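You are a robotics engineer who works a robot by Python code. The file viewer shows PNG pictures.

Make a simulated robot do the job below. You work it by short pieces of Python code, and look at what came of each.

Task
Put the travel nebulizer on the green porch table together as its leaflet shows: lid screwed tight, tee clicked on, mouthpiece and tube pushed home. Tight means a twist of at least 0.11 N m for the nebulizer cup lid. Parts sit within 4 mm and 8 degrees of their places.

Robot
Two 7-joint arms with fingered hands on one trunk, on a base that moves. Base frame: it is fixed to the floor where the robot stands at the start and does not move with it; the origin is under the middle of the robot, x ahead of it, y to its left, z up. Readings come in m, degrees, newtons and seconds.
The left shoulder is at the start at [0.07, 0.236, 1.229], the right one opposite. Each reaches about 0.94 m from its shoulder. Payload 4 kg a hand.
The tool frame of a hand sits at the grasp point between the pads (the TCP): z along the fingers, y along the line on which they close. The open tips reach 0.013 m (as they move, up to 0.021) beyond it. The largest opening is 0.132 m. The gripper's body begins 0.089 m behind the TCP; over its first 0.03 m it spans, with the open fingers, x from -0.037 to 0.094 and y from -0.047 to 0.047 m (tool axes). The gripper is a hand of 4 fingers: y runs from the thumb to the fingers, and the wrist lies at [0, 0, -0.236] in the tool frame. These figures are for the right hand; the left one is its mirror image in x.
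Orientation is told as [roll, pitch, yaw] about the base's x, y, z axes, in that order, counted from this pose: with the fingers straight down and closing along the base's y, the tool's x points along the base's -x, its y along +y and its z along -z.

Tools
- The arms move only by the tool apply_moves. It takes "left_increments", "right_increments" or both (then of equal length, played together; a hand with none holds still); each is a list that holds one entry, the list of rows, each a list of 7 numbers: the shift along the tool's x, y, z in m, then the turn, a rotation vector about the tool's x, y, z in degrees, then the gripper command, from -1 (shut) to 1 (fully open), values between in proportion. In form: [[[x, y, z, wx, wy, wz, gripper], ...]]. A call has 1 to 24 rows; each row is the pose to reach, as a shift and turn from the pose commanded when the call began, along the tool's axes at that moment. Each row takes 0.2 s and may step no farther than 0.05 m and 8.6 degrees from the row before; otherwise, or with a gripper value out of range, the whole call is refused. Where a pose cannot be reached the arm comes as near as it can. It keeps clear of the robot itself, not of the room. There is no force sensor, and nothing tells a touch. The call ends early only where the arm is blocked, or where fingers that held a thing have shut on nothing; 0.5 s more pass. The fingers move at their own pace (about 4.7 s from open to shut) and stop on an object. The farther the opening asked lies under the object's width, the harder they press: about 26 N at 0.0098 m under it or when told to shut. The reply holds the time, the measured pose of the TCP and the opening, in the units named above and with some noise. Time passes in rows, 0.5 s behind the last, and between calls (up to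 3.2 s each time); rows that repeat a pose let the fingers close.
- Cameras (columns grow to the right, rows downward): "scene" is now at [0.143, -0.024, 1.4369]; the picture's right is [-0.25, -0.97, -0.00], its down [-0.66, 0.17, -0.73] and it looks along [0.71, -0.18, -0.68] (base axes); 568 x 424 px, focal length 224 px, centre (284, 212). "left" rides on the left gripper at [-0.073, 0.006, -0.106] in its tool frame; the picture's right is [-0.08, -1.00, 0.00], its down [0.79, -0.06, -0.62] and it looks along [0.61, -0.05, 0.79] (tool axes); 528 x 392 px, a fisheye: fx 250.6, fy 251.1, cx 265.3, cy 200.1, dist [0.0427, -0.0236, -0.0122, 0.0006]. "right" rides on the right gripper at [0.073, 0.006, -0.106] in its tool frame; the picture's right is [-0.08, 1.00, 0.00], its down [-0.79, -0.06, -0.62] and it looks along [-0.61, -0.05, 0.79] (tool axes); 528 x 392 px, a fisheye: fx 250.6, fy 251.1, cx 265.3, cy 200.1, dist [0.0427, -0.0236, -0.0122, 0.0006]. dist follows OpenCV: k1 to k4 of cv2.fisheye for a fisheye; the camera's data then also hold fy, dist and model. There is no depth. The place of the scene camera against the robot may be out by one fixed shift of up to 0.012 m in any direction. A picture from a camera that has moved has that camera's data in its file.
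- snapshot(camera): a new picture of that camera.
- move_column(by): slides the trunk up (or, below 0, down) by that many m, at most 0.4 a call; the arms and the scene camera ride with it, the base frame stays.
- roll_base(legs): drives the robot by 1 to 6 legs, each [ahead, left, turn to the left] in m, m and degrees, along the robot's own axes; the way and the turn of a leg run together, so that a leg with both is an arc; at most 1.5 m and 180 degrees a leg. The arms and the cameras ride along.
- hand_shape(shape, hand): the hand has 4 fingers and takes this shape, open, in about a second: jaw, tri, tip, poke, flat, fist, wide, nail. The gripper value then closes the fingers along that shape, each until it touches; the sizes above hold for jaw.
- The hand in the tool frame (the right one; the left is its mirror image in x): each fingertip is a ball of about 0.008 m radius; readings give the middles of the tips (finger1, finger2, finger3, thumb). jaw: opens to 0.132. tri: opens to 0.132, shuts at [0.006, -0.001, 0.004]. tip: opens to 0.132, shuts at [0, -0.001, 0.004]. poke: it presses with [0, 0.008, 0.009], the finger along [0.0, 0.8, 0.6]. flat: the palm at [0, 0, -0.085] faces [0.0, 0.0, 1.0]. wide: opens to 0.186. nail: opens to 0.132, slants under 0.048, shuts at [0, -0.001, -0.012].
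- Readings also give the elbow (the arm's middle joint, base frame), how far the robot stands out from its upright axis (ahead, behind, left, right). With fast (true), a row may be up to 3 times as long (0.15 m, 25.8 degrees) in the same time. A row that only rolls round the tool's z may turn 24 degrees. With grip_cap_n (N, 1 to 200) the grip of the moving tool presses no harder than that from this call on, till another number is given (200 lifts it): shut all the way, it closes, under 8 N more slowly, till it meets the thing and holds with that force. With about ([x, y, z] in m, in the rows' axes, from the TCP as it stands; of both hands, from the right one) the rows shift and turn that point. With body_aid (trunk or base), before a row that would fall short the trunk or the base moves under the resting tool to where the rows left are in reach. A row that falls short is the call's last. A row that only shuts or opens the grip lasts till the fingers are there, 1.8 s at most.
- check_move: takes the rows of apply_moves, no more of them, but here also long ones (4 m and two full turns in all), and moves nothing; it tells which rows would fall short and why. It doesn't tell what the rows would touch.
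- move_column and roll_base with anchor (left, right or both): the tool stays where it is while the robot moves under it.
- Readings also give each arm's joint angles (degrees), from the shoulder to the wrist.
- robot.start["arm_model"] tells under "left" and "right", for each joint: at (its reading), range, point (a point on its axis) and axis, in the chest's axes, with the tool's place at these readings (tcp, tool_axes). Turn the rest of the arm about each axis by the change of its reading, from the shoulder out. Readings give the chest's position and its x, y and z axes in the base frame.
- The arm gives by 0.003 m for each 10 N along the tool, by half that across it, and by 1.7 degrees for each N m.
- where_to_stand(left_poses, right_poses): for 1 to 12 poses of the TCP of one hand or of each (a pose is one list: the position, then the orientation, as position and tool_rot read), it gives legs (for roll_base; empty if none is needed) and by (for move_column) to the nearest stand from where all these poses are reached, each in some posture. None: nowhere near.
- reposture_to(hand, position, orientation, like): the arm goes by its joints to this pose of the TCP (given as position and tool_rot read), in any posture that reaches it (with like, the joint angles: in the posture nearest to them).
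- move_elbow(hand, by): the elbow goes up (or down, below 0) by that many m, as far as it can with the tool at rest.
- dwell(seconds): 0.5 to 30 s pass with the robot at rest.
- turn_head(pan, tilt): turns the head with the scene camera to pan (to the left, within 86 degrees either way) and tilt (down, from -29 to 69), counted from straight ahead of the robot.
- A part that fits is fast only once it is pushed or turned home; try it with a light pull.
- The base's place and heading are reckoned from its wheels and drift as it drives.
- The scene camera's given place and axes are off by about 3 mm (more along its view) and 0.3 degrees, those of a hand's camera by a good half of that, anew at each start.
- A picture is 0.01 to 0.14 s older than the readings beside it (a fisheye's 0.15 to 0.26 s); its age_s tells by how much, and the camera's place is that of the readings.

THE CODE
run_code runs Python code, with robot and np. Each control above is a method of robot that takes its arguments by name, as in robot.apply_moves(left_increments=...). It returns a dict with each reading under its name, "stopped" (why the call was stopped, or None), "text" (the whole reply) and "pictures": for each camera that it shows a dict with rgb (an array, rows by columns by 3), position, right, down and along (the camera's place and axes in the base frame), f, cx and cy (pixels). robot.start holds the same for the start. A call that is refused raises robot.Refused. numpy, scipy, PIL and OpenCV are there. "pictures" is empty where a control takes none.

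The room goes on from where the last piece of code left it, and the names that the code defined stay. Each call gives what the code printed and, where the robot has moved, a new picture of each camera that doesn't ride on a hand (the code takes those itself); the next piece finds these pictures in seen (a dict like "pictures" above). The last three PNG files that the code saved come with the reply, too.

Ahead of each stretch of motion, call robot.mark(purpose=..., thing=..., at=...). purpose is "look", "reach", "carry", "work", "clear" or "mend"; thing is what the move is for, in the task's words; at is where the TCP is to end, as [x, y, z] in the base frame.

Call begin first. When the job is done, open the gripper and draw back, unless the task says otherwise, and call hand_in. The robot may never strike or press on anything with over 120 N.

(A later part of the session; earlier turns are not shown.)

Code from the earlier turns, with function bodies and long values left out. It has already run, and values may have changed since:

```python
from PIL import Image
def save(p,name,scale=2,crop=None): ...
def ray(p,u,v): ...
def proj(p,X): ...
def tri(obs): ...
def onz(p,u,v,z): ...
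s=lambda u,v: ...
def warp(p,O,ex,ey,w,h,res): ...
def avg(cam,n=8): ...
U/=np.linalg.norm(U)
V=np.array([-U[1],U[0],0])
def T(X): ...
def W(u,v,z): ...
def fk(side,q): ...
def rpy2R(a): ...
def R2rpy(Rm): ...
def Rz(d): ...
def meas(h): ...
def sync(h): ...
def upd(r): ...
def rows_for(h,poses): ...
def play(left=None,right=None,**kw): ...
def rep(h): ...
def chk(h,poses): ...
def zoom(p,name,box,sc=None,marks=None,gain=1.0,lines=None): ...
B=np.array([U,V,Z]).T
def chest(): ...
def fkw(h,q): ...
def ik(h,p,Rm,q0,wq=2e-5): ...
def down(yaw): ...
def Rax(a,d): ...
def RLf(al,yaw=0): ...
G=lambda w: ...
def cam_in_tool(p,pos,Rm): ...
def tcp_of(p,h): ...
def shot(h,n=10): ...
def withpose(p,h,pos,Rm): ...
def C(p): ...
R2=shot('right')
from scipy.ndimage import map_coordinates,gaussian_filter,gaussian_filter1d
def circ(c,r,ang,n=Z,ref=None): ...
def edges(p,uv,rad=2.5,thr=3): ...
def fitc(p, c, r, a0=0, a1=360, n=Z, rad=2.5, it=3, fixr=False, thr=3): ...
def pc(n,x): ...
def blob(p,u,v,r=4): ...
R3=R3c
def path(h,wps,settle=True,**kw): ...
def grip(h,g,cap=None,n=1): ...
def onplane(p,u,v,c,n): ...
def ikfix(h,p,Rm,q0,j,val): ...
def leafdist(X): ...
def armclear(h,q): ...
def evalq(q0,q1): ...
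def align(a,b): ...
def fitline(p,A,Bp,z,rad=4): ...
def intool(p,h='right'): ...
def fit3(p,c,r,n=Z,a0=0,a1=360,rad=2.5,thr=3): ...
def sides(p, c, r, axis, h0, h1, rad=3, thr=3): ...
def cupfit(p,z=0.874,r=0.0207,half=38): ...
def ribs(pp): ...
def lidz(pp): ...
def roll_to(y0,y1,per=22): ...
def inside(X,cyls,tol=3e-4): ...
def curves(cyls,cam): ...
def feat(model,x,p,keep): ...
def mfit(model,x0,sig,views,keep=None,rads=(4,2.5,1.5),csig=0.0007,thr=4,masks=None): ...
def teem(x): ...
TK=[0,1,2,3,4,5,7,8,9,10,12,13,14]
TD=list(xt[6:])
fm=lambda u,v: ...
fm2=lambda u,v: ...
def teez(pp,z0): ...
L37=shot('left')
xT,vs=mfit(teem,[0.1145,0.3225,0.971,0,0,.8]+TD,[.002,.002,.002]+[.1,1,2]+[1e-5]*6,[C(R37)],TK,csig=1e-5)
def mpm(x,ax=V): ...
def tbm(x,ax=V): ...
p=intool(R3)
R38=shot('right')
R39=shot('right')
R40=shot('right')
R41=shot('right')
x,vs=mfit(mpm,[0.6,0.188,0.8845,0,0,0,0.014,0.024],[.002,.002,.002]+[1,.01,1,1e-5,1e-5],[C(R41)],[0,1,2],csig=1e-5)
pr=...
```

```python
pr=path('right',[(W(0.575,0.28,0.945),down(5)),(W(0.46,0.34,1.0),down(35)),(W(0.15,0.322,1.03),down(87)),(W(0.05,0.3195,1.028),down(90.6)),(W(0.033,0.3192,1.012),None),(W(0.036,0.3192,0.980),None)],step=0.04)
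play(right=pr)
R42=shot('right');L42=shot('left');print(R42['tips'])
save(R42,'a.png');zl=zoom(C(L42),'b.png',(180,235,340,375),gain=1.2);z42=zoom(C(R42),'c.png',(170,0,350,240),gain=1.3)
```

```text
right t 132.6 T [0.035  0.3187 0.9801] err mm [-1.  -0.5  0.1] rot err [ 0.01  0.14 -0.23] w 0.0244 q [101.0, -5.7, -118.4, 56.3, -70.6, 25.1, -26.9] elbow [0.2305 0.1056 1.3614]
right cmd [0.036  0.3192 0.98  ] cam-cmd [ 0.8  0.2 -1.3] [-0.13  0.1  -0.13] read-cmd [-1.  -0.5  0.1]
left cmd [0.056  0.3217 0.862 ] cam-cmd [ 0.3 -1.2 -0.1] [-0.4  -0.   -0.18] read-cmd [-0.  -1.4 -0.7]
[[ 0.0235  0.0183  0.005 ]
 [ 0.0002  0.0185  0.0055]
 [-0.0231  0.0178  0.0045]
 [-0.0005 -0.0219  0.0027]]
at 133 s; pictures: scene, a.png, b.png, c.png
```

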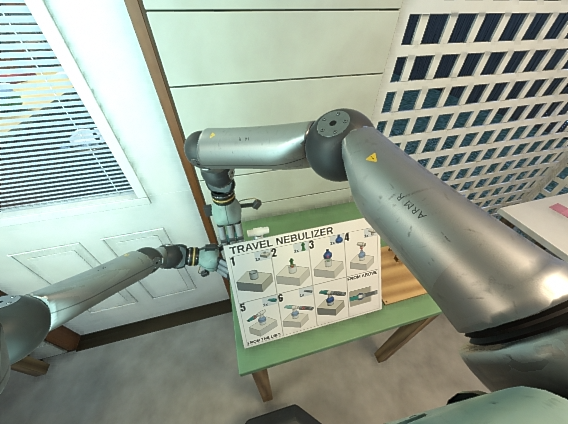

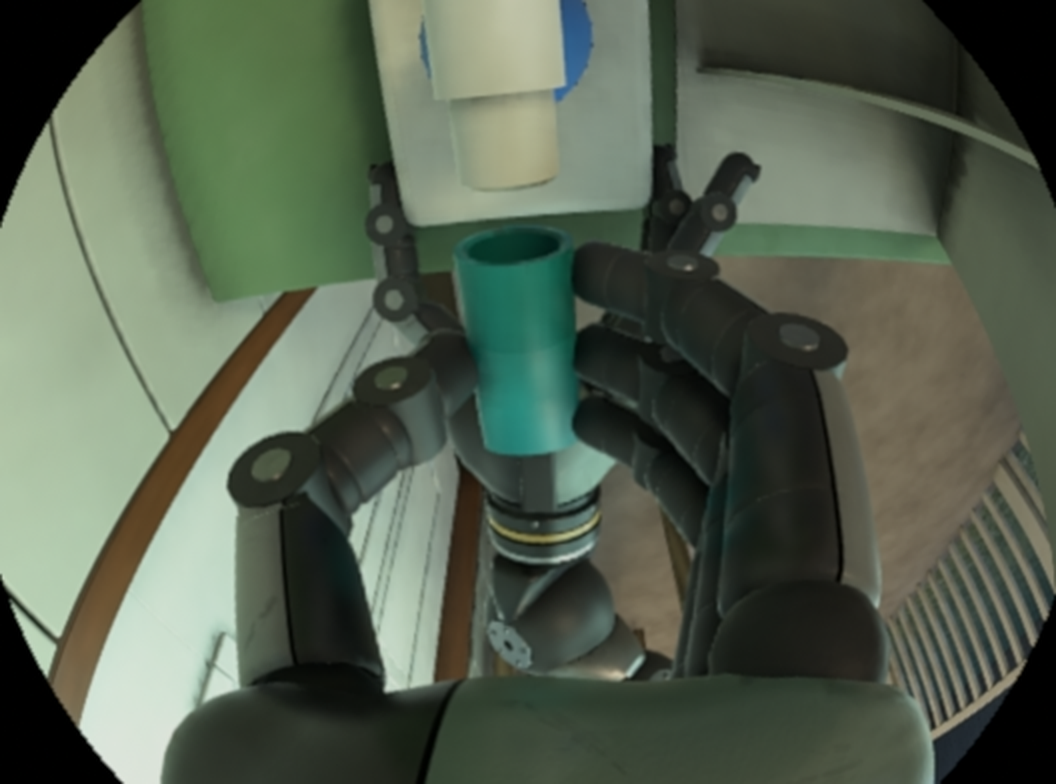

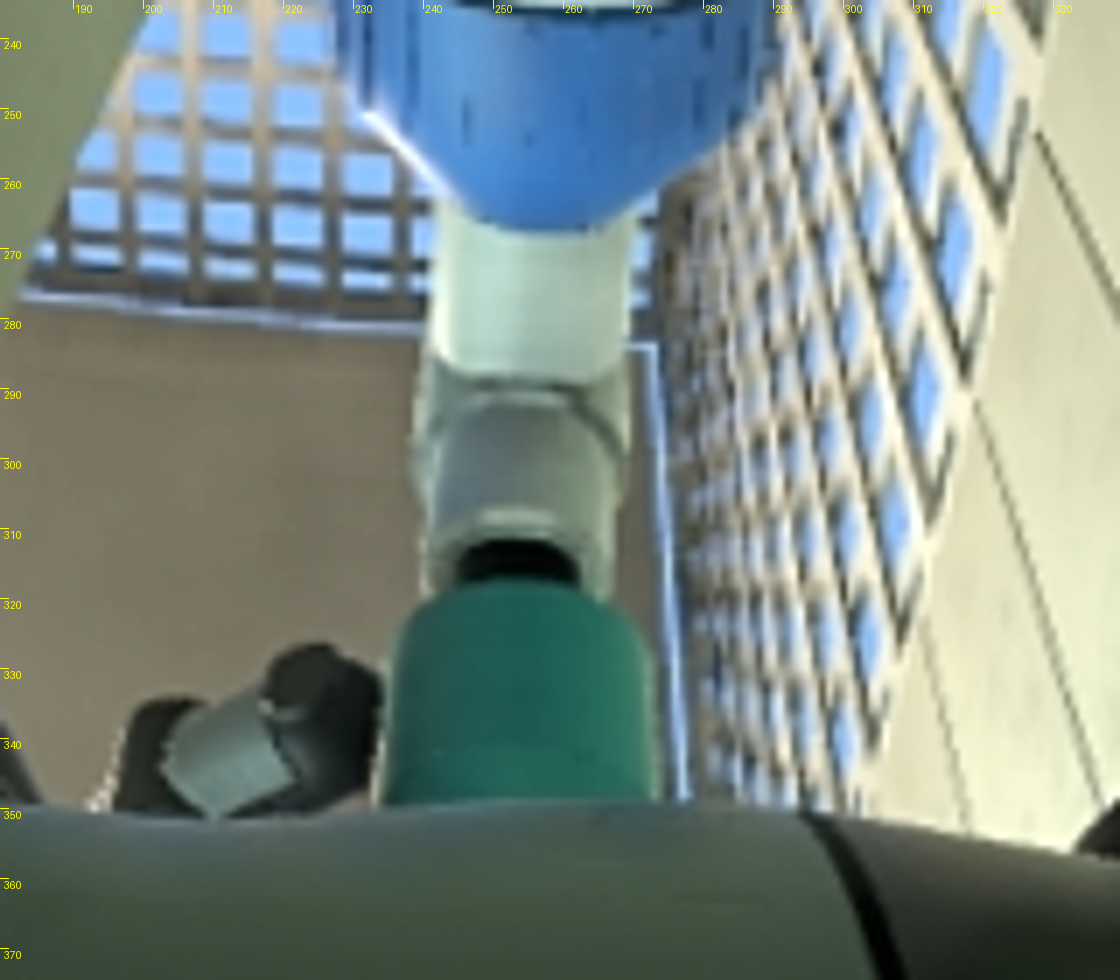

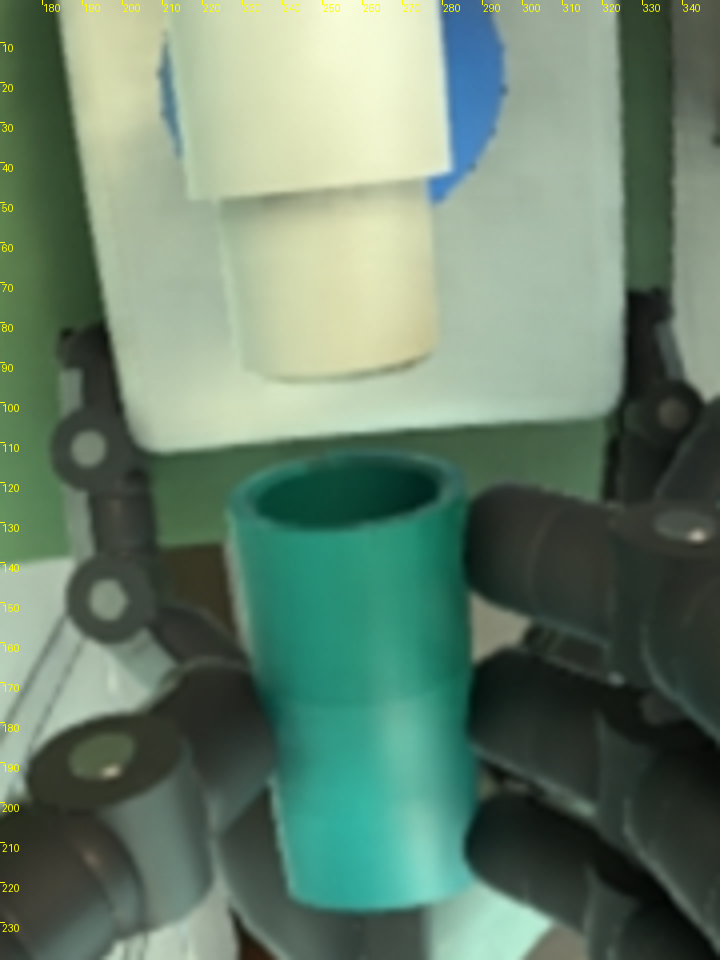

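```python
xT2,vs=mfit(teem,list(xT[:6])+TD,[.002,.002,.001]+[.01,.01,.5]+[1e-5]*6,[C(R42)],TK,csig=1e-5,masks=[lambda u,v:v<98],thr=2.5);print(xT2)
def shifted(p,d): q=dict(p);q['position']=p['position']+d;return q
pL=shifted(C(L37),B@np.array([-0.001,0.0017,-0.005]))
_,vs2=mfit(teem,list(xT2[:6])+TD,[1e-5]*3+[.01,.01,.01]+[1e-5]*6,[pL],TK,csig=0.003,masks=[lambda u,v:v>270],rads=(2,1.5));dL=vs2[0][0]['position']-C(L37)['position'];print(B.T@dL)
x,vs3=mfit(lambda x:mpm(x,-U),[0.0677,0.322,0.9726,0,0,0.7,0.0142,0.024],[.002,.002,.002]+[.01,2,1,.0005,1e-5],[C(R42),shifted(C(L42),dL)],[0,1,2],csig=1e-5,rads=(3,2,1.5));print(x)
print('spigot end',T(W(*xT2[:3])-0.034*(Rz(xT2[5])@U)))
zoom(vs3[0][0],'a.png',(190,0,330,180),gain=1.3,marks=np.vstack([vs[0][1],vs3[0][1]]));zoom(vs3[1][0],'b.png',(210,255,300,355),gain=1.3,marks=np.vstack([vs2[0][1],vs3[1][1]]))
pc('ring',fitc(C(R42),W(x[0]-0.022,x[1],x[2]),x[6],-70,70,n=U,thr=1,fixr=True,rad=4))
sides(C(R42),W(*x[:3]),0.0144,-U,0.002,0.058)
```

```text
n [44] med px 0.25 cam shifts mm [[-0.0, 0.0, -0.0]]
[ 0.1155  0.3222  0.973   0.035  -0.2467  0.7569  0.0139  0.0113  0.0143
  0.0337  0.013   0.0342]
n [96] med px 0.31 cam shifts mm [[0.3, -0.8, -0.1]]
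[-0.0007  0.0009 -0.0051]
n [51, 20] med px 0.62 cam shifts mm [[0.0, -0.0, -0.0], [-0.0, 0.0, 0.0]]
[0.0672 0.3226 0.9727 0.     4.6497 0.8188 0.0144 0.024 ]
spigot end [0.0815 0.3217 0.973 ]
ring [0.0452 0.3224 0.9722] r 0.0144 sd 0.0002 n 35
  sides: centre [0.0372 0.3226 0.9727] lat dir [-0.   -1.   -0.07] off mm -0.05 r 0.0144 slopes [ 0.9 -0.4] sd [0.0004 0.0007] [12. 14.]
at 133 s; pictures: a.png, b.png
```

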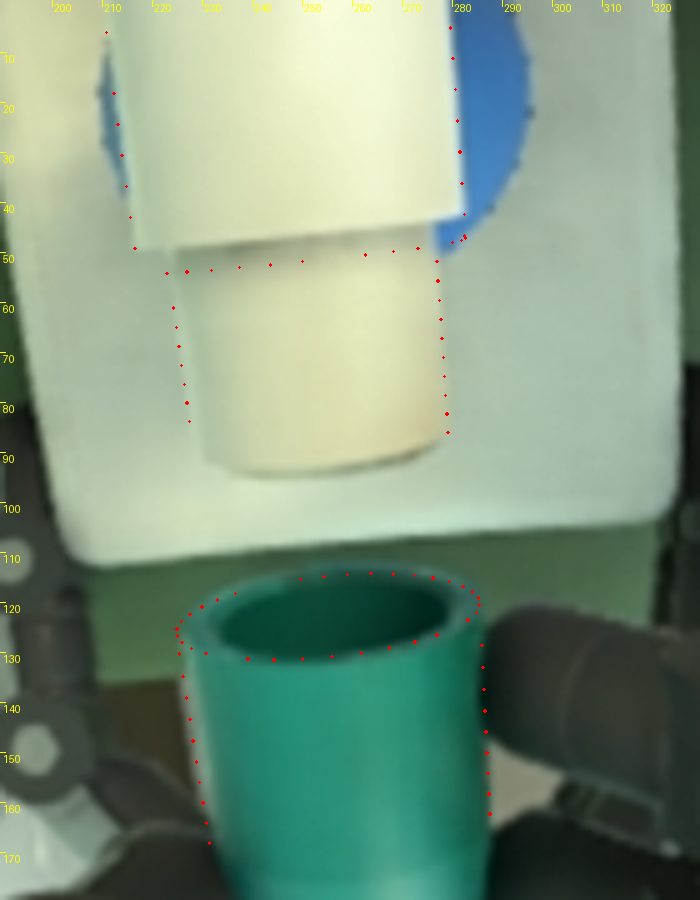

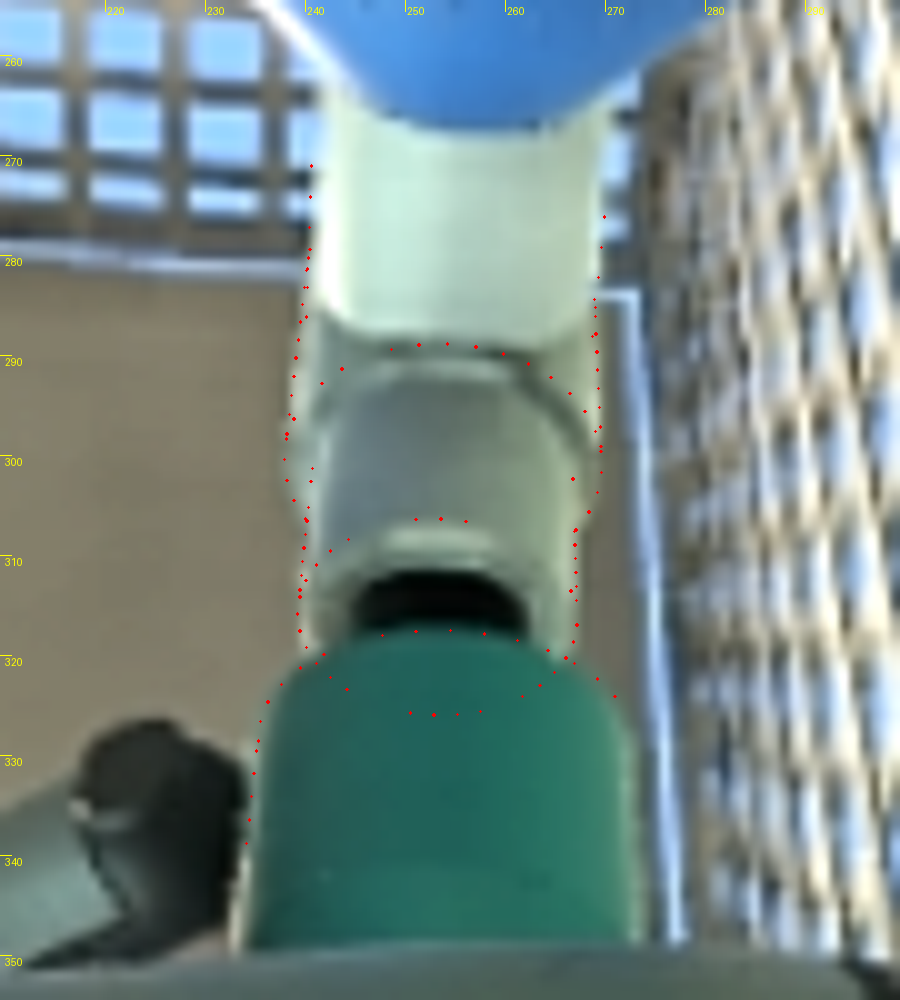

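```python
xT2,vs=mfit(teem,[0.1175,0.3222,0.973,0,0,0.76]+TD,[.002,.002,.002]+[.01,.01,.5]+[1e-5]*6,[C(R42)],TK,csig=1e-5,masks=[lambda u,v:v<98],thr=2.5,rads=(2.5,1.5));print(xT2)
pL=shifted(C(L37),dL+W(*xT2[:3])-W(0.1155,0.3222,0.973))
# anchor the left view on the spigot's bore
end=W(*xT2[:3])-0.0345*(Rz(xT2[5])@U)
b_=fitc(pL,end,0.0075,n=U);pL=shifted(pL,end-b_[0]);print(B.T@(end-b_[0]));dL=pL['position']-C(L37)['position'];print(B.T@dL)
for sp in [0.01,2]:
    x,vs3=mfit(lambda x:mpm(x,-U),[0.0677,0.322,0.9716,0,0,0.7,0.014,0.022],[.002,.002,.002]+[.01,sp,1,.0005,1e-5],[C(R42),shifted(C(L42),dL)],[0,1,2],csig=1e-5,rads=(2,1.2,1.2),masks=[lambda u,v:v<134,None]);print(x)
print('spigot end',T(end))
zoom(vs3[0][0],'a.png',(190,0,330,180),gain=1.3,marks=np.vstack([vs[0][1],vs3[0][1]]));zoom(vs3[1][0],'b.png',(210,255,300,355),gain=1.3,marks=np.vstack([circ(end,0.0075,np.arange(0,360,20),U),vs3[1][1]]))
p=C(R42)
print('left',fitline(p,(0.04,0.28),(0.04,0.365),0.87),'\nback',fitline(p,(0.09,0.378),(0.12,0.378),0.871),'\nfront',fitline(p,(0.09,0.268),(0.12,0.268),0.871))
```

```text
n [67] med px 0.28 cam shifts mm [[0.0, -0.0, 0.0]]
[ 0.1174  0.3222  0.972   0.     -0.0002  0.9206  0.0139  0.0113  0.0143
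  0.0337  0.013   0.0342]
[ 0.     -0.     -0.0008]
[ 0.0012  0.0009 -0.0068]
n [31, 22] med px 0.16 cam shifts mm [[0.0, 0.0, -0.0], [-0.0, -0.0, 0.0]]
[ 0.0666  0.3223  0.9696 -0.      0.      0.4845  0.0144  0.022 ]
n [34, 18] med px 0.25 cam shifts mm [[0.0, -0.0, -0.0], [-0.0, 0.0, 0.0]]
[ 0.0667  0.3223  0.9695 -0.      0.6585  0.6645  0.0145  0.022 ]
spigot end [0.0829 0.3217 0.972 ]
left mid 0.3225 val 0.0428 slope deg -0.97 sd 0.0001 n 25 
back mid 0.1049 val 0.3762 slope deg 0.81 sd 0.0001 n 25 
front mid 0.1050 val 0.2673 slope deg 0.89 sd 0.0001 n 25
at 133 s; pictures: a.png, b.png
```

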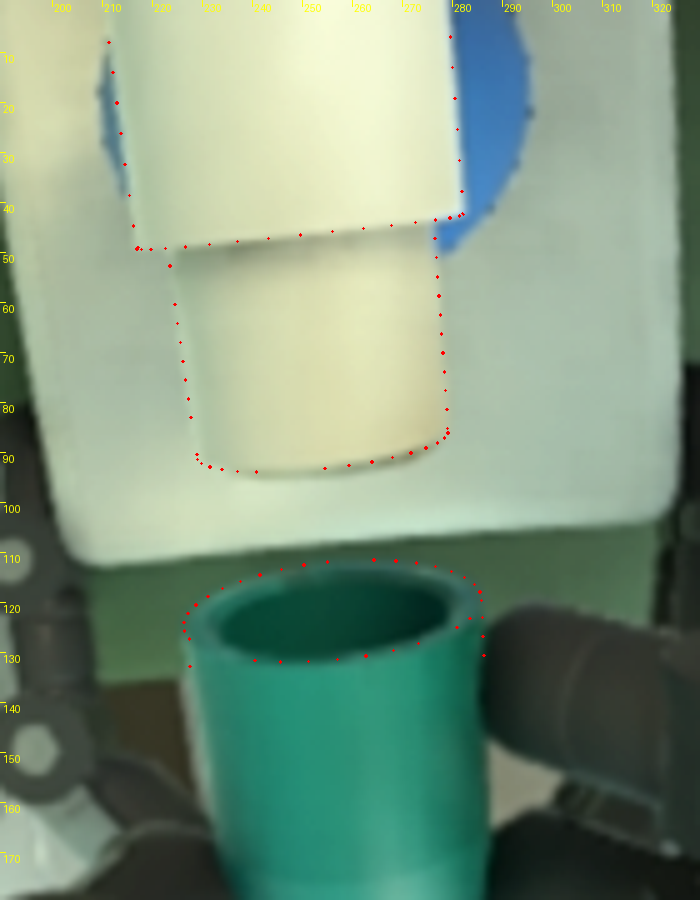

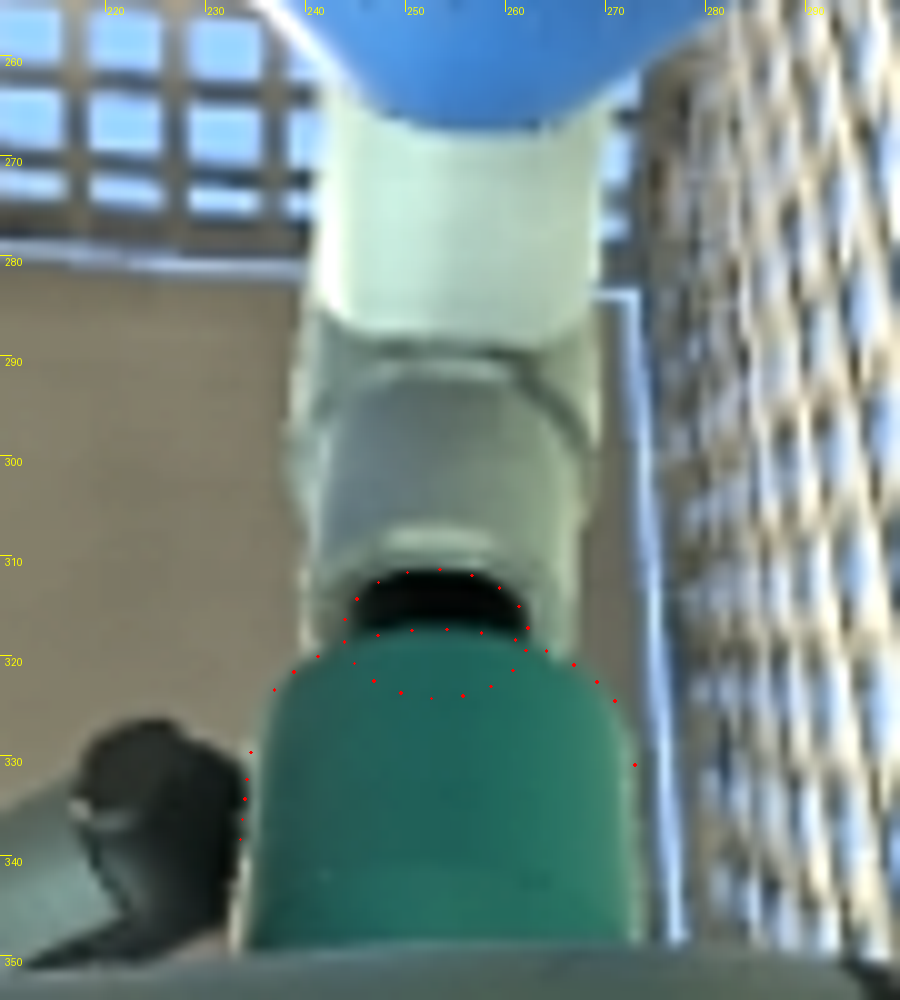

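```python
play(right=path('right',[(W(0.048,0.3188,0.9821),None)],step=0.005))
R43=shot('right');L43=shot('left')
def mpfit(Rp,Lp,t0,m0):
    xT2,vs=mfit(teem,list(t0)+[0,0,0.85]+TD,[.002,.002,.002]+[.01,.01,.5]+[1e-5]*6,[C(Rp)],TK,csig=1e-5,masks=[lambda u,v:(v<108)|((u>243)&(u<270)&(v<127))],thr=2.5,rads=(6,3,1.5));print(xT2[:6])
    end=W(*xT2[:3])-0.0347*(Rz(xT2[5])@U);pL=shifted(C(L37),dL+end-W(0.0829,0.3217,0.972))
    b_=fitc(pL,end,0.0075,n=U);pL=shifted(pL,end-b_[0]);d=pL['position']-C(L37)['position']
    x,vs3=mfit(lambda x:mpm(x,-U),list(m0)+[0,0,0.6,0.0144,0.022],[.002,.002,.002]+[.01,.5,1,.0003,1e-5],[C(Rp),shifted(C(Lp),d)],[0,1,2],csig=1e-5,rads=(3,1.5,1.2),masks=[lambda u,v:(v<150)&((v>126)|(u<232)|(u>280)),None]);print(x)
    print('spigot end',T(end))
    zoom(vs3[0][0],'a.png',(190,20,330,180),gain=1.3,marks=np.vstack([vs[0][1],vs3[0][1]]));zoom(vs3[1][0],'b.png',(210,255,300,355),gain=1.3,marks=np.vstack([circ(end,0.0075,np.arange(0,360,20),U),vs3[1][1]]))
mpfit(R43,L43,[0.1165,0.3222,0.972],[0.0786,0.3219,0.9717])
```

```text
right t 133.8 T [0.0488 0.3194 0.9823] err mm [0.8 0.6 0.2] rot err [ 0.01  0.14 -0.13] w 0.0244 q [102.5, -3.7, -119.8, 59.6, -69.0, 25.9, -25.7] elbow [0.2389 0.1095 1.3665]
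right cmd [0.048  0.3188 0.9821] cam-cmd [ 2.1 -0.7  0.3] [-0.09  0.16 -0.08] read-cmd [0.8 0.6 0.2]
left cmd [0.056  0.3217 0.862 ] cam-cmd [ 0.3 -1.2 -0.1] [-0.4  -0.   -0.18] read-cmd [-0.  -1.4 -0.7]
n [79] med px 0.23 cam shifts mm [[0.0, -0.0, -0.0]]
[ 0.1154  0.3227  0.9729 -0.      0.0001  0.8502]
n [30, 38] med px 0.33 cam shifts mm [[-0.0, -0.0, 0.0], [0.0, 0.0, -0.0]]
[ 0.0787  0.322   0.9724 -0.      1.2994  0.9988  0.0144  0.022 ]
spigot end [0.0807 0.3222 0.9729]
at 134 s; pictures: scene, a.png, b.png
```

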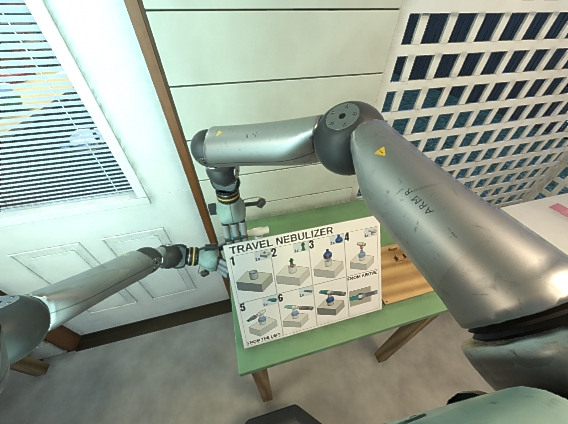

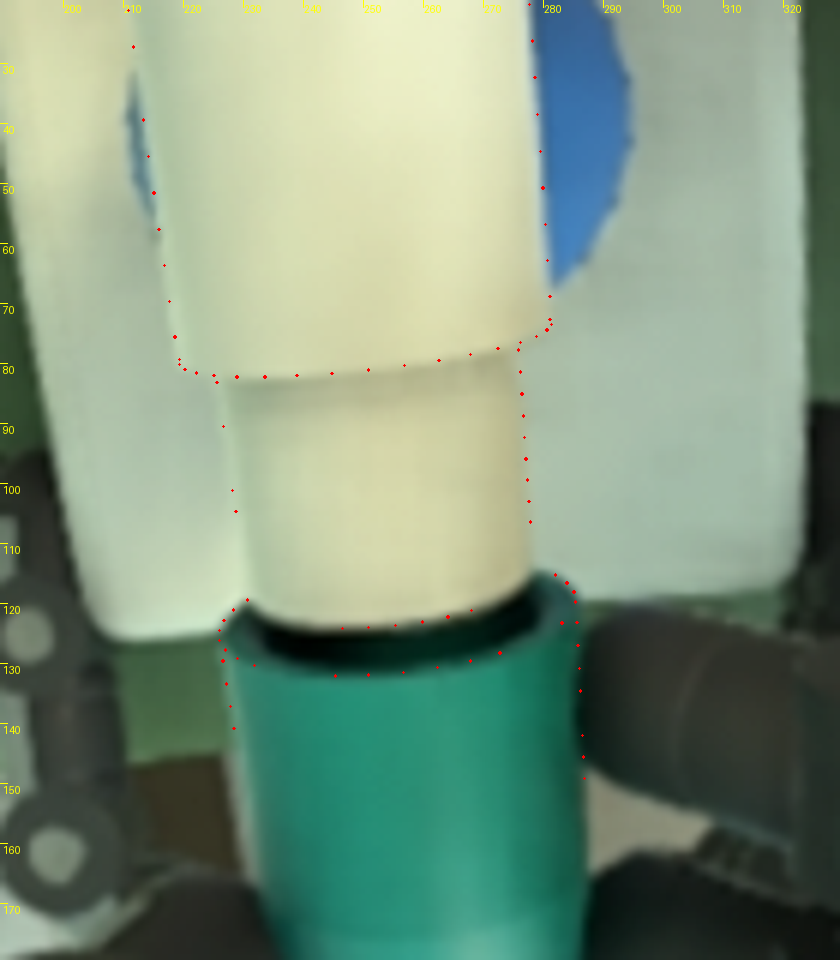

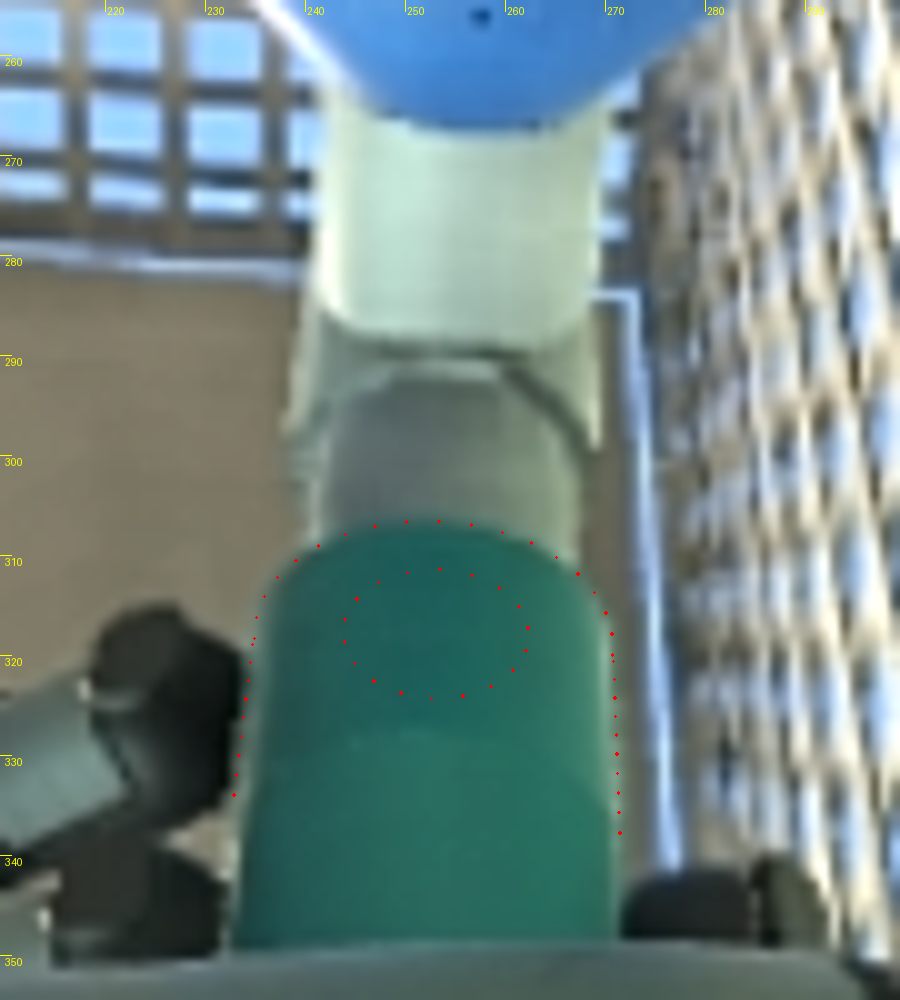

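```python
robot.mark(purpose='work',thing='mouthpiece',at=W(0.074,0.3194,0.9825).tolist())
play(right=path('right',[(W(0.050,0.319,0.9825),None),(W(0.062,0.3192,0.9825),None)],step=0.004))
R44=shot('right');L44=shot('left');print(R44['tips'])
zoom(R44,'a.png',(180,40,340,240),gain=1.3);save(L44,'b.png')
```

```text
right t 135.1 T [0.0618 0.3193 0.9827] err mm [-0.2  0.1  0.2] rot err [ 0.01  0.14 -0.13] w 0.0244 q [102.8, -1.4, -119.5, 61.9, -68.8, 25.0, -25.9] elbow [0.2549 0.1084 1.3715]
right cmd [0.062  0.3192 0.9825] cam-cmd [ 2.3  0.7 -0.9] [-0.01  0.15 -0.13] read-cmd [-0.2  0.1  0.2]
left cmd [0.056  0.3217 0.862 ] cam-cmd [ 0.3 -1.2 -0.1] [-0.4   0.   -0.18] read-cmd [-0.  -1.4 -0.7]
[[ 0.0235  0.0183  0.005 ]
 [ 0.0002  0.0185  0.0055]
 [-0.0231  0.0178  0.0045]
 [-0.0005 -0.0219  0.0027]]
at 135 s; pictures: scene, a.png, b.png
```

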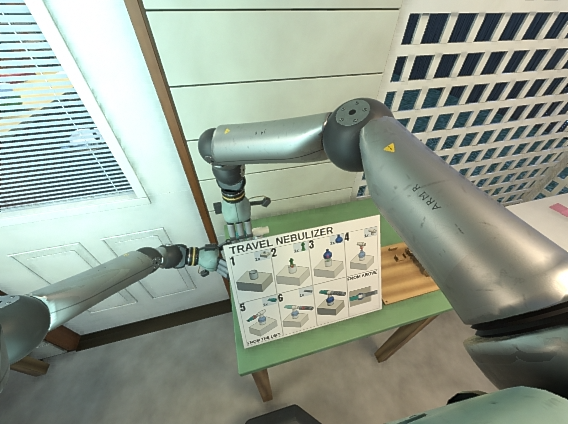

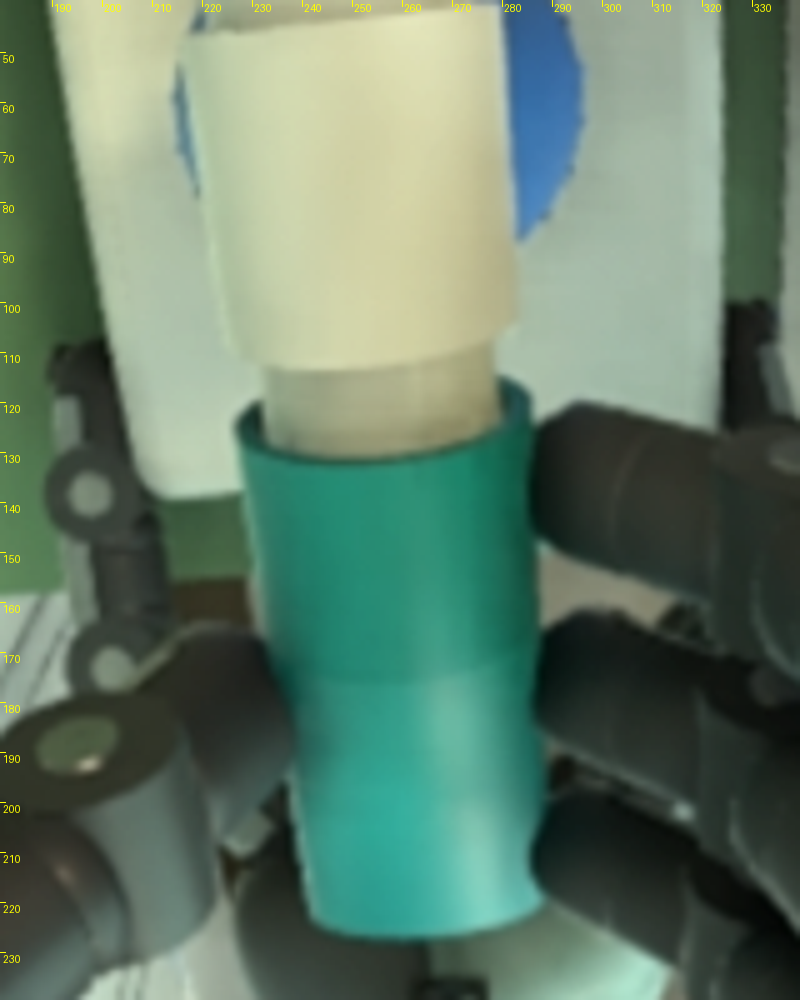

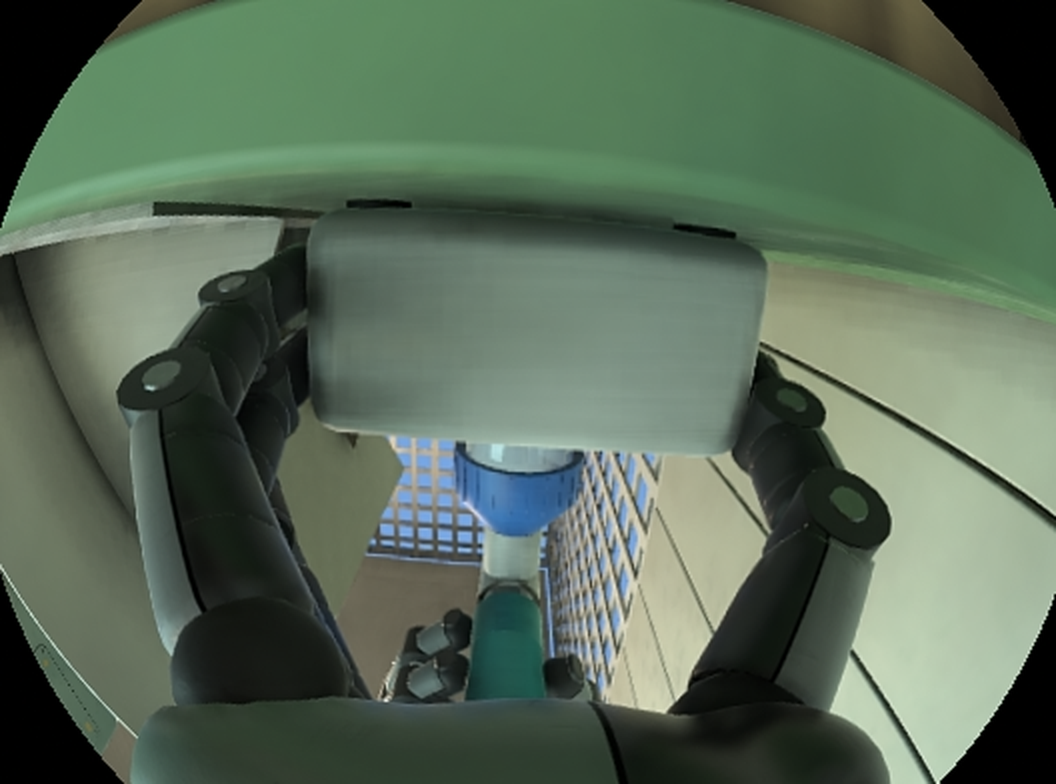

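```python
play(right=path('right',[(W(0.0742,0.3194,0.9825),None)],step=0.003))
R45=shot('right');L45=shot('left');print(R45['tips'])
zoom(R45,'a.png',(180,40,340,240),gain=1.3);save(L45,'b.png')
```

```text
right t 136.6 T [0.0693 0.3184 0.9823] err mm [-4.9 -1.  -0.2] rot err [0.09 0.2  0.17] w 0.0244 q [103.0, 0.3, -119.3, 63.5, -68.6, 24.5, -26.2] elbow [0.2654 0.1066 1.3729]
right cmd [0.0742 0.3194 0.9825] cam-cmd [-2.5 -0.3 -0.3] [-0.13  0.39  0.22] read-cmd [-4.9 -1.  -0.2]
left cmd [0.056  0.3217 0.862 ] cam-cmd [-0.3 -1.8 -0.5] [-0.43 -0.04 -0.12] read-cmd [-0.1 -1.5 -0.7]
[[ 0.0235  0.0183  0.005 ]
 [ 0.0002  0.0185  0.0055]
 [-0.0231  0.0178  0.0045]
 [-0.0005 -0.0219  0.0027]]
at 137 s; pictures: scene, a.png, b.png
```

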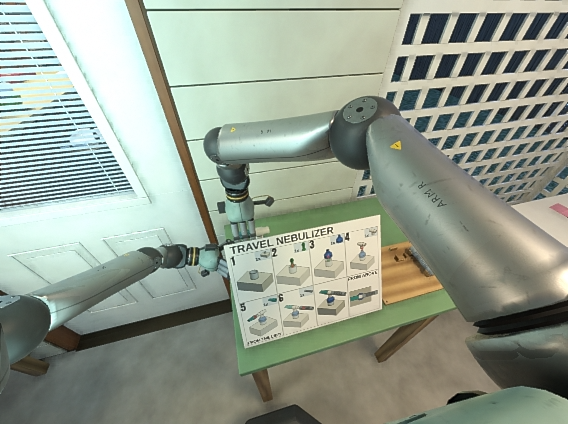

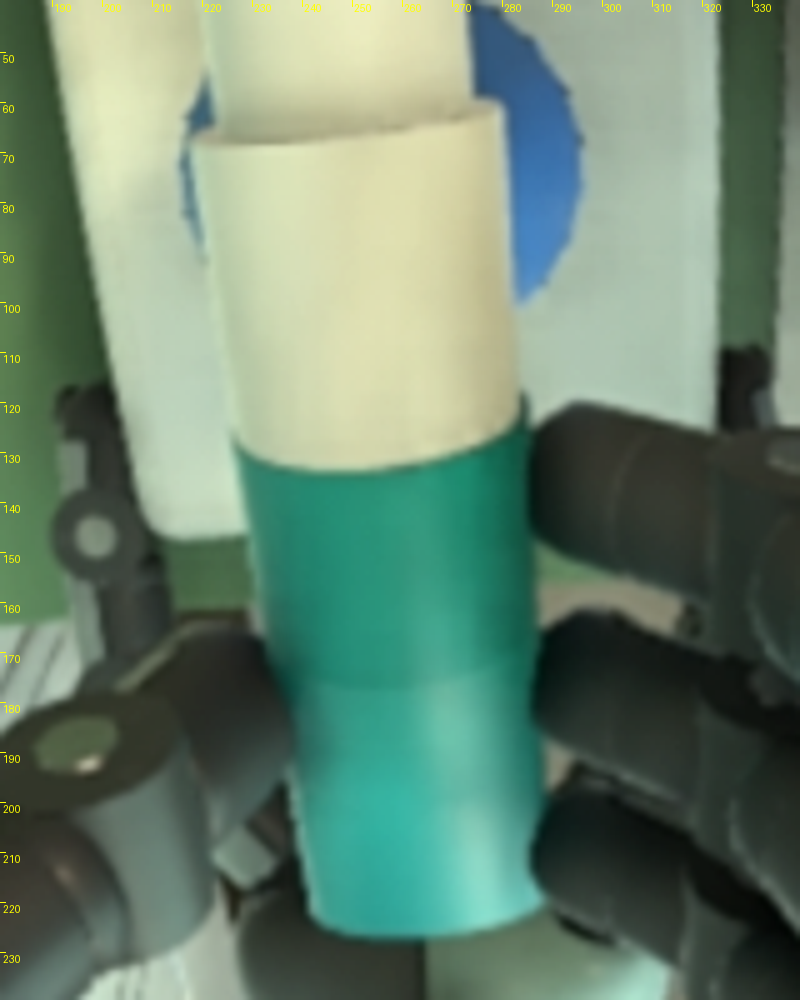

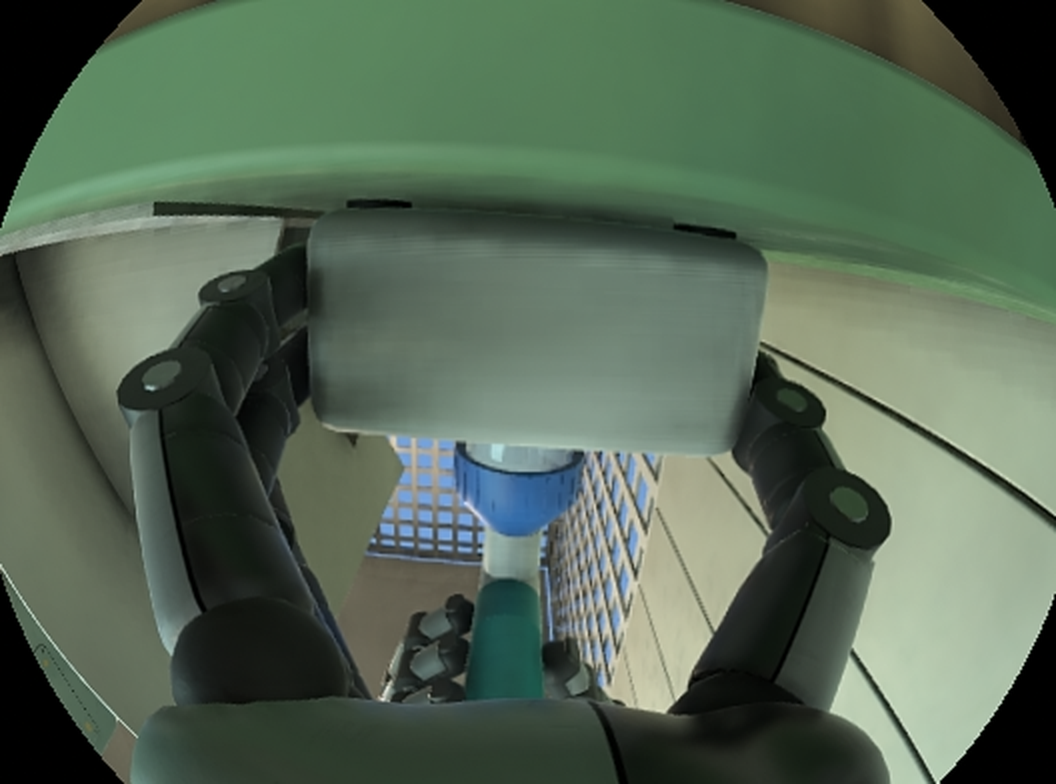

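```python
play(right=path('right',[(W(0.0668,0.3192,0.9825),None)],step=0.003))
R46=shot('right');L46=shot('left');print(R46['tips'])
ims=[]
for pp in (R45,R46):
    zoom(pp,'t.png',(200,50,320,240),sc=5,gain=1.3);ims.append(np.array(Image.open('t.png')))
Image.fromarray(np.hstack(ims)).save('t.png')
```

```text
right t 137.9 T [0.068  0.3189 0.9822] err mm [ 1.2 -0.3 -0.3] rot err [-0.05  0.22 -0.03] w 0.0244 q [102.9, -0.6, -119.4, 62.7, -68.9, 24.6, -26.0] elbow [0.2584 0.1065 1.3722]
right cmd [0.0668 0.3192 0.9825] cam-cmd [ 2.6 -1.3  0.1] [-0.02  0.09 -0.01] read-cmd [ 1.2 -0.3 -0.3]
left cmd [0.056  0.3217 0.862 ] cam-cmd [-0.3 -1.7 -0.6] [-0.44  0.05 -0.1 ] read-cmd [-0.1 -1.5 -0.7]
[[ 0.0235  0.0183  0.005 ]
 [ 0.0002  0.0185  0.0055]
 [-0.0231  0.0178  0.0045]
 [-0.0005 -0.0219  0.0027]]
at 138 s; pictures: scene, t.png
```

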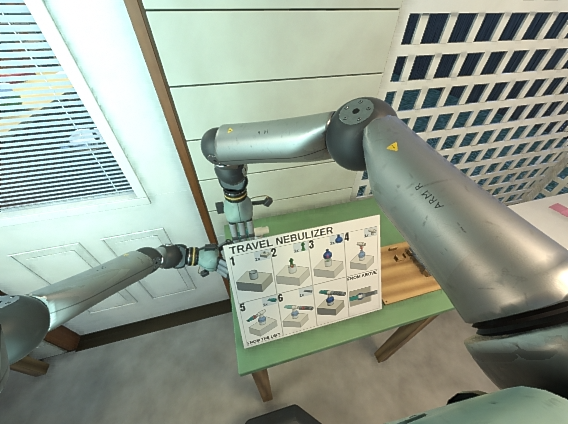

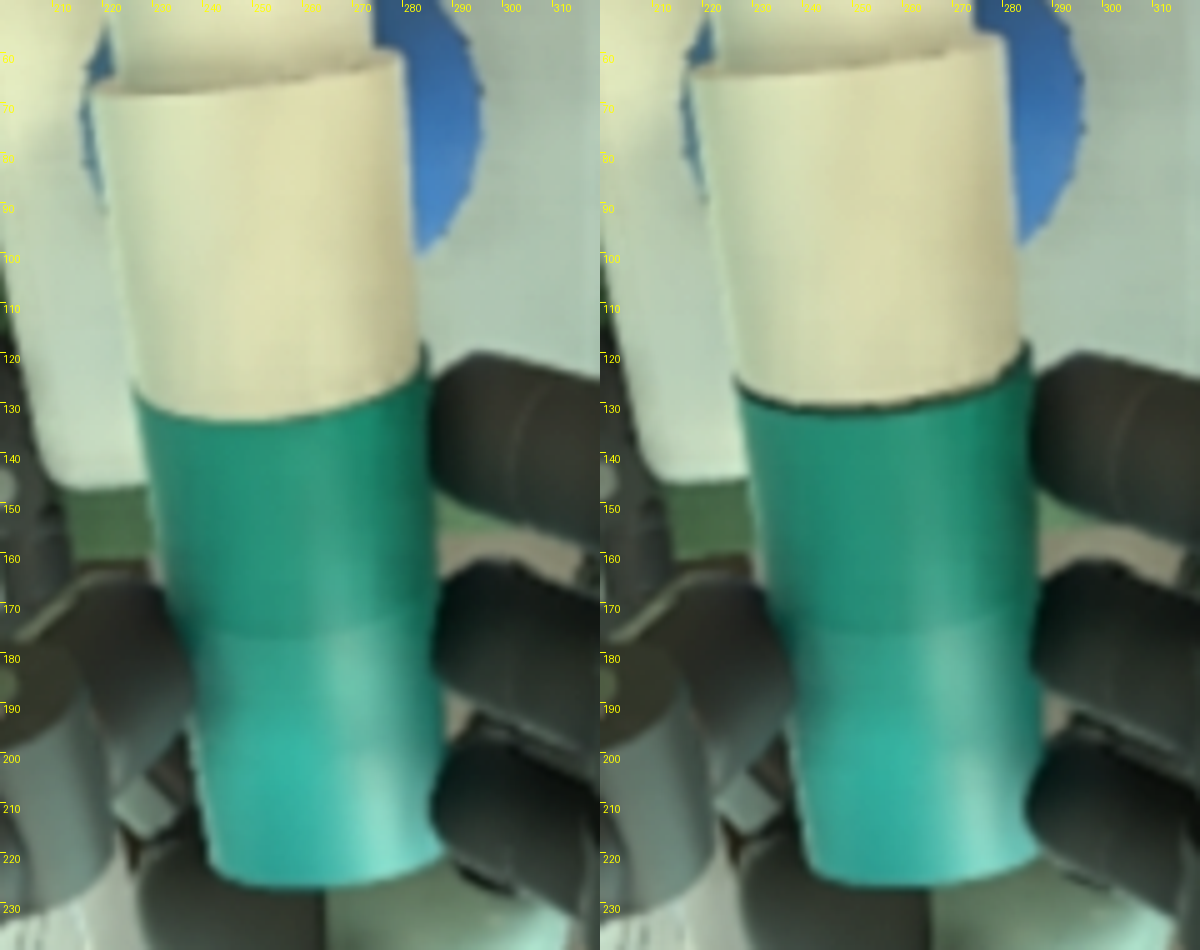

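```python
def shoulder(pp,u0,v0=0.3225,z0=0.9729):
    p=C(pp);img=p['rgb'].astype(float);us=np.arange(u0-0.006,u0+0.006,0.00005);o=[]
    for t in range(-40,45,10):
        uv=proj(p,np.array([W(u,v0+0.0139*np.sin(np.radians(t)),z0+0.0139*np.cos(np.radians(t))) for u in us]))
        g=gaussian_filter1d(map_coordinates(img[...,0],[uv[:,1],uv[:,0]],order=1),6,order=1);o.append(us[np.abs(g).argmax()])
    return round(float(np.median(o)),5)
for pp in (R42,R43,R44,R45,R46):
    print(T(pp['cmd'][0])[0].round(4),shoulder(pp,0.101),fitline(C(pp),(0.04,0.35),(0.04,0.365),0.87,rad=5),(T(pp['rep'][0])[0]).round(4),T(pp['read'][0])[0].round(4))
```

```text
0.036 0.10315 mid 0.3574 val 0.0422 slope deg -1.36 sd 0.0001 n 25 0.0368 0.035
0.048 0.1011 mid 0.3574 val 0.0415 slope deg -18.43 sd 0.0007 n 25 0.0501 0.0488
0.062 0.1014 mid 0.3603 val 0.0407 slope deg -4.69 sd 0.0000 n 16 0.0643 0.0618
0.0742 0.1043 mid 0.3603 val 0.0441 slope deg -2.27 sd 0.0000 n 15 0.0717 0.0693
0.0668 0.0983 mid 0.3605 val 0.0381 slope deg -2.43 sd 0.0001 n 16 0.0694 0.068
at 138 s; pictures: none, as the robot has not moved
```

```python
R46b=shot('right');print(shoulder(R46b,0.101))
play(right=path('right',[(W(0.0752,0.3194,0.9825),None)],step=0.003))
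R47=shot('right');print(shoulder(R47,0.104))
play(right=path('right',[(W(0.0703,0.3193,0.9825),None)],step=0.003))
R48=shot('right');print(shoulder(R48,0.101))
ims=[]
for pp in (R46b,R47,R48):
    zoom(pp,'t.png',(215,50,295,240),sc=5,gain=1.3);ims.append(np.array(Image.open('t.png')))
Image.fromarray(np.hstack(ims)).save('t.png')
```

```text
right cmd [0.0668 0.3192 0.9825] cam-cmd [ 2.6 -1.3  0.1] [-0.02  0.09 -0.01] read-cmd [ 1.2 -0.3 -0.3]
0.0983
right t 139.0 T [0.0697 0.3181 0.9831] err mm [-5.5 -1.3  0.6] rot err [0.26 0.47 0.17] w 0.0244 q [103.0, 0.4, -119.2, 63.7, -68.6, 24.4, -26.3] elbow [0.2649 0.1097 1.3728]
right cmd [0.0752 0.3194 0.9825] cam-cmd [-3.4 -1.6 -0.6] [-0.24  0.41  0.28] read-cmd [-5.5 -1.3  0.6]
0.1052
right t 139.7 T [0.069  0.3199 0.9833] err mm [-1.3  0.6  0.8] rot err [0.03 0.28 0.07] w 0.0244 q [102.9, -0.1, -119.3, 63.0, -68.8, 24.6, -26.3] elbow [0.2622 0.1068 1.3741]
right cmd [0.0703 0.3193 0.9825] cam-cmd [1.  0.3 0.2] [-0.17  0.2   0.09] read-cmd [-1.3  0.6  0.8]
0.1003
at 140 s; pictures: scene, t.png
```

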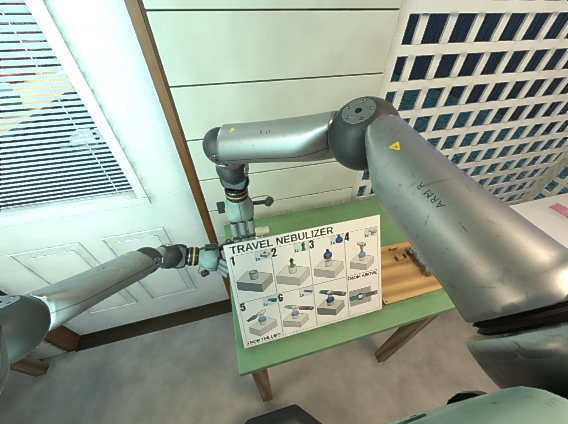

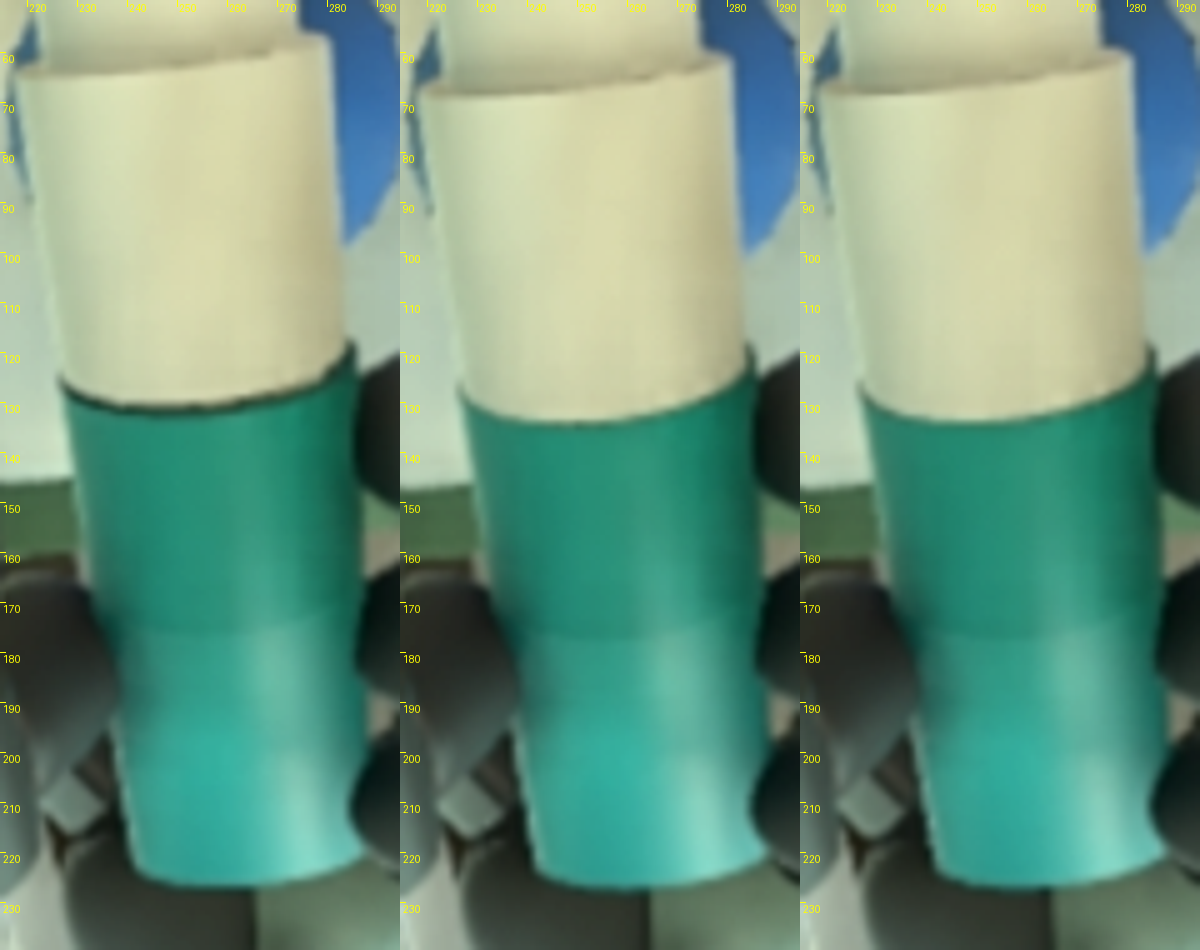

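```python
play(right=path('right',[(W(0.0692,0.3193,0.9825),None)],step=0.003))
R49=shot('right');print(shoulder(R49,0.1))
ims=[]
for pp in (R47,R48,R49):
    zoom(pp,'t.png',(215,50,295,240),sc=5,gain=1.3);ims.append(np.array(Image.open('t.png')))
Image.fromarray(np.hstack(ims)).save('t.png')
```

```text
right t 140.2 T [0.0687 0.3203 0.9833] err mm [-0.5  1.   0.8] rot err [ 0.01  0.14 -0.03] w 0.0244 q [102.9, -0.3, -119.4, 62.7, -68.9, 24.6, -26.3] elbow [0.2602 0.1079 1.3722]
right cmd [0.0692 0.3193 0.9825] cam-cmd [ 1.  -0.7  0. ] [-0.08  0.19  0.01] read-cmd [-0.5  1.   0.8]
0.09955
at 140 s; pictures: scene, t.png
```

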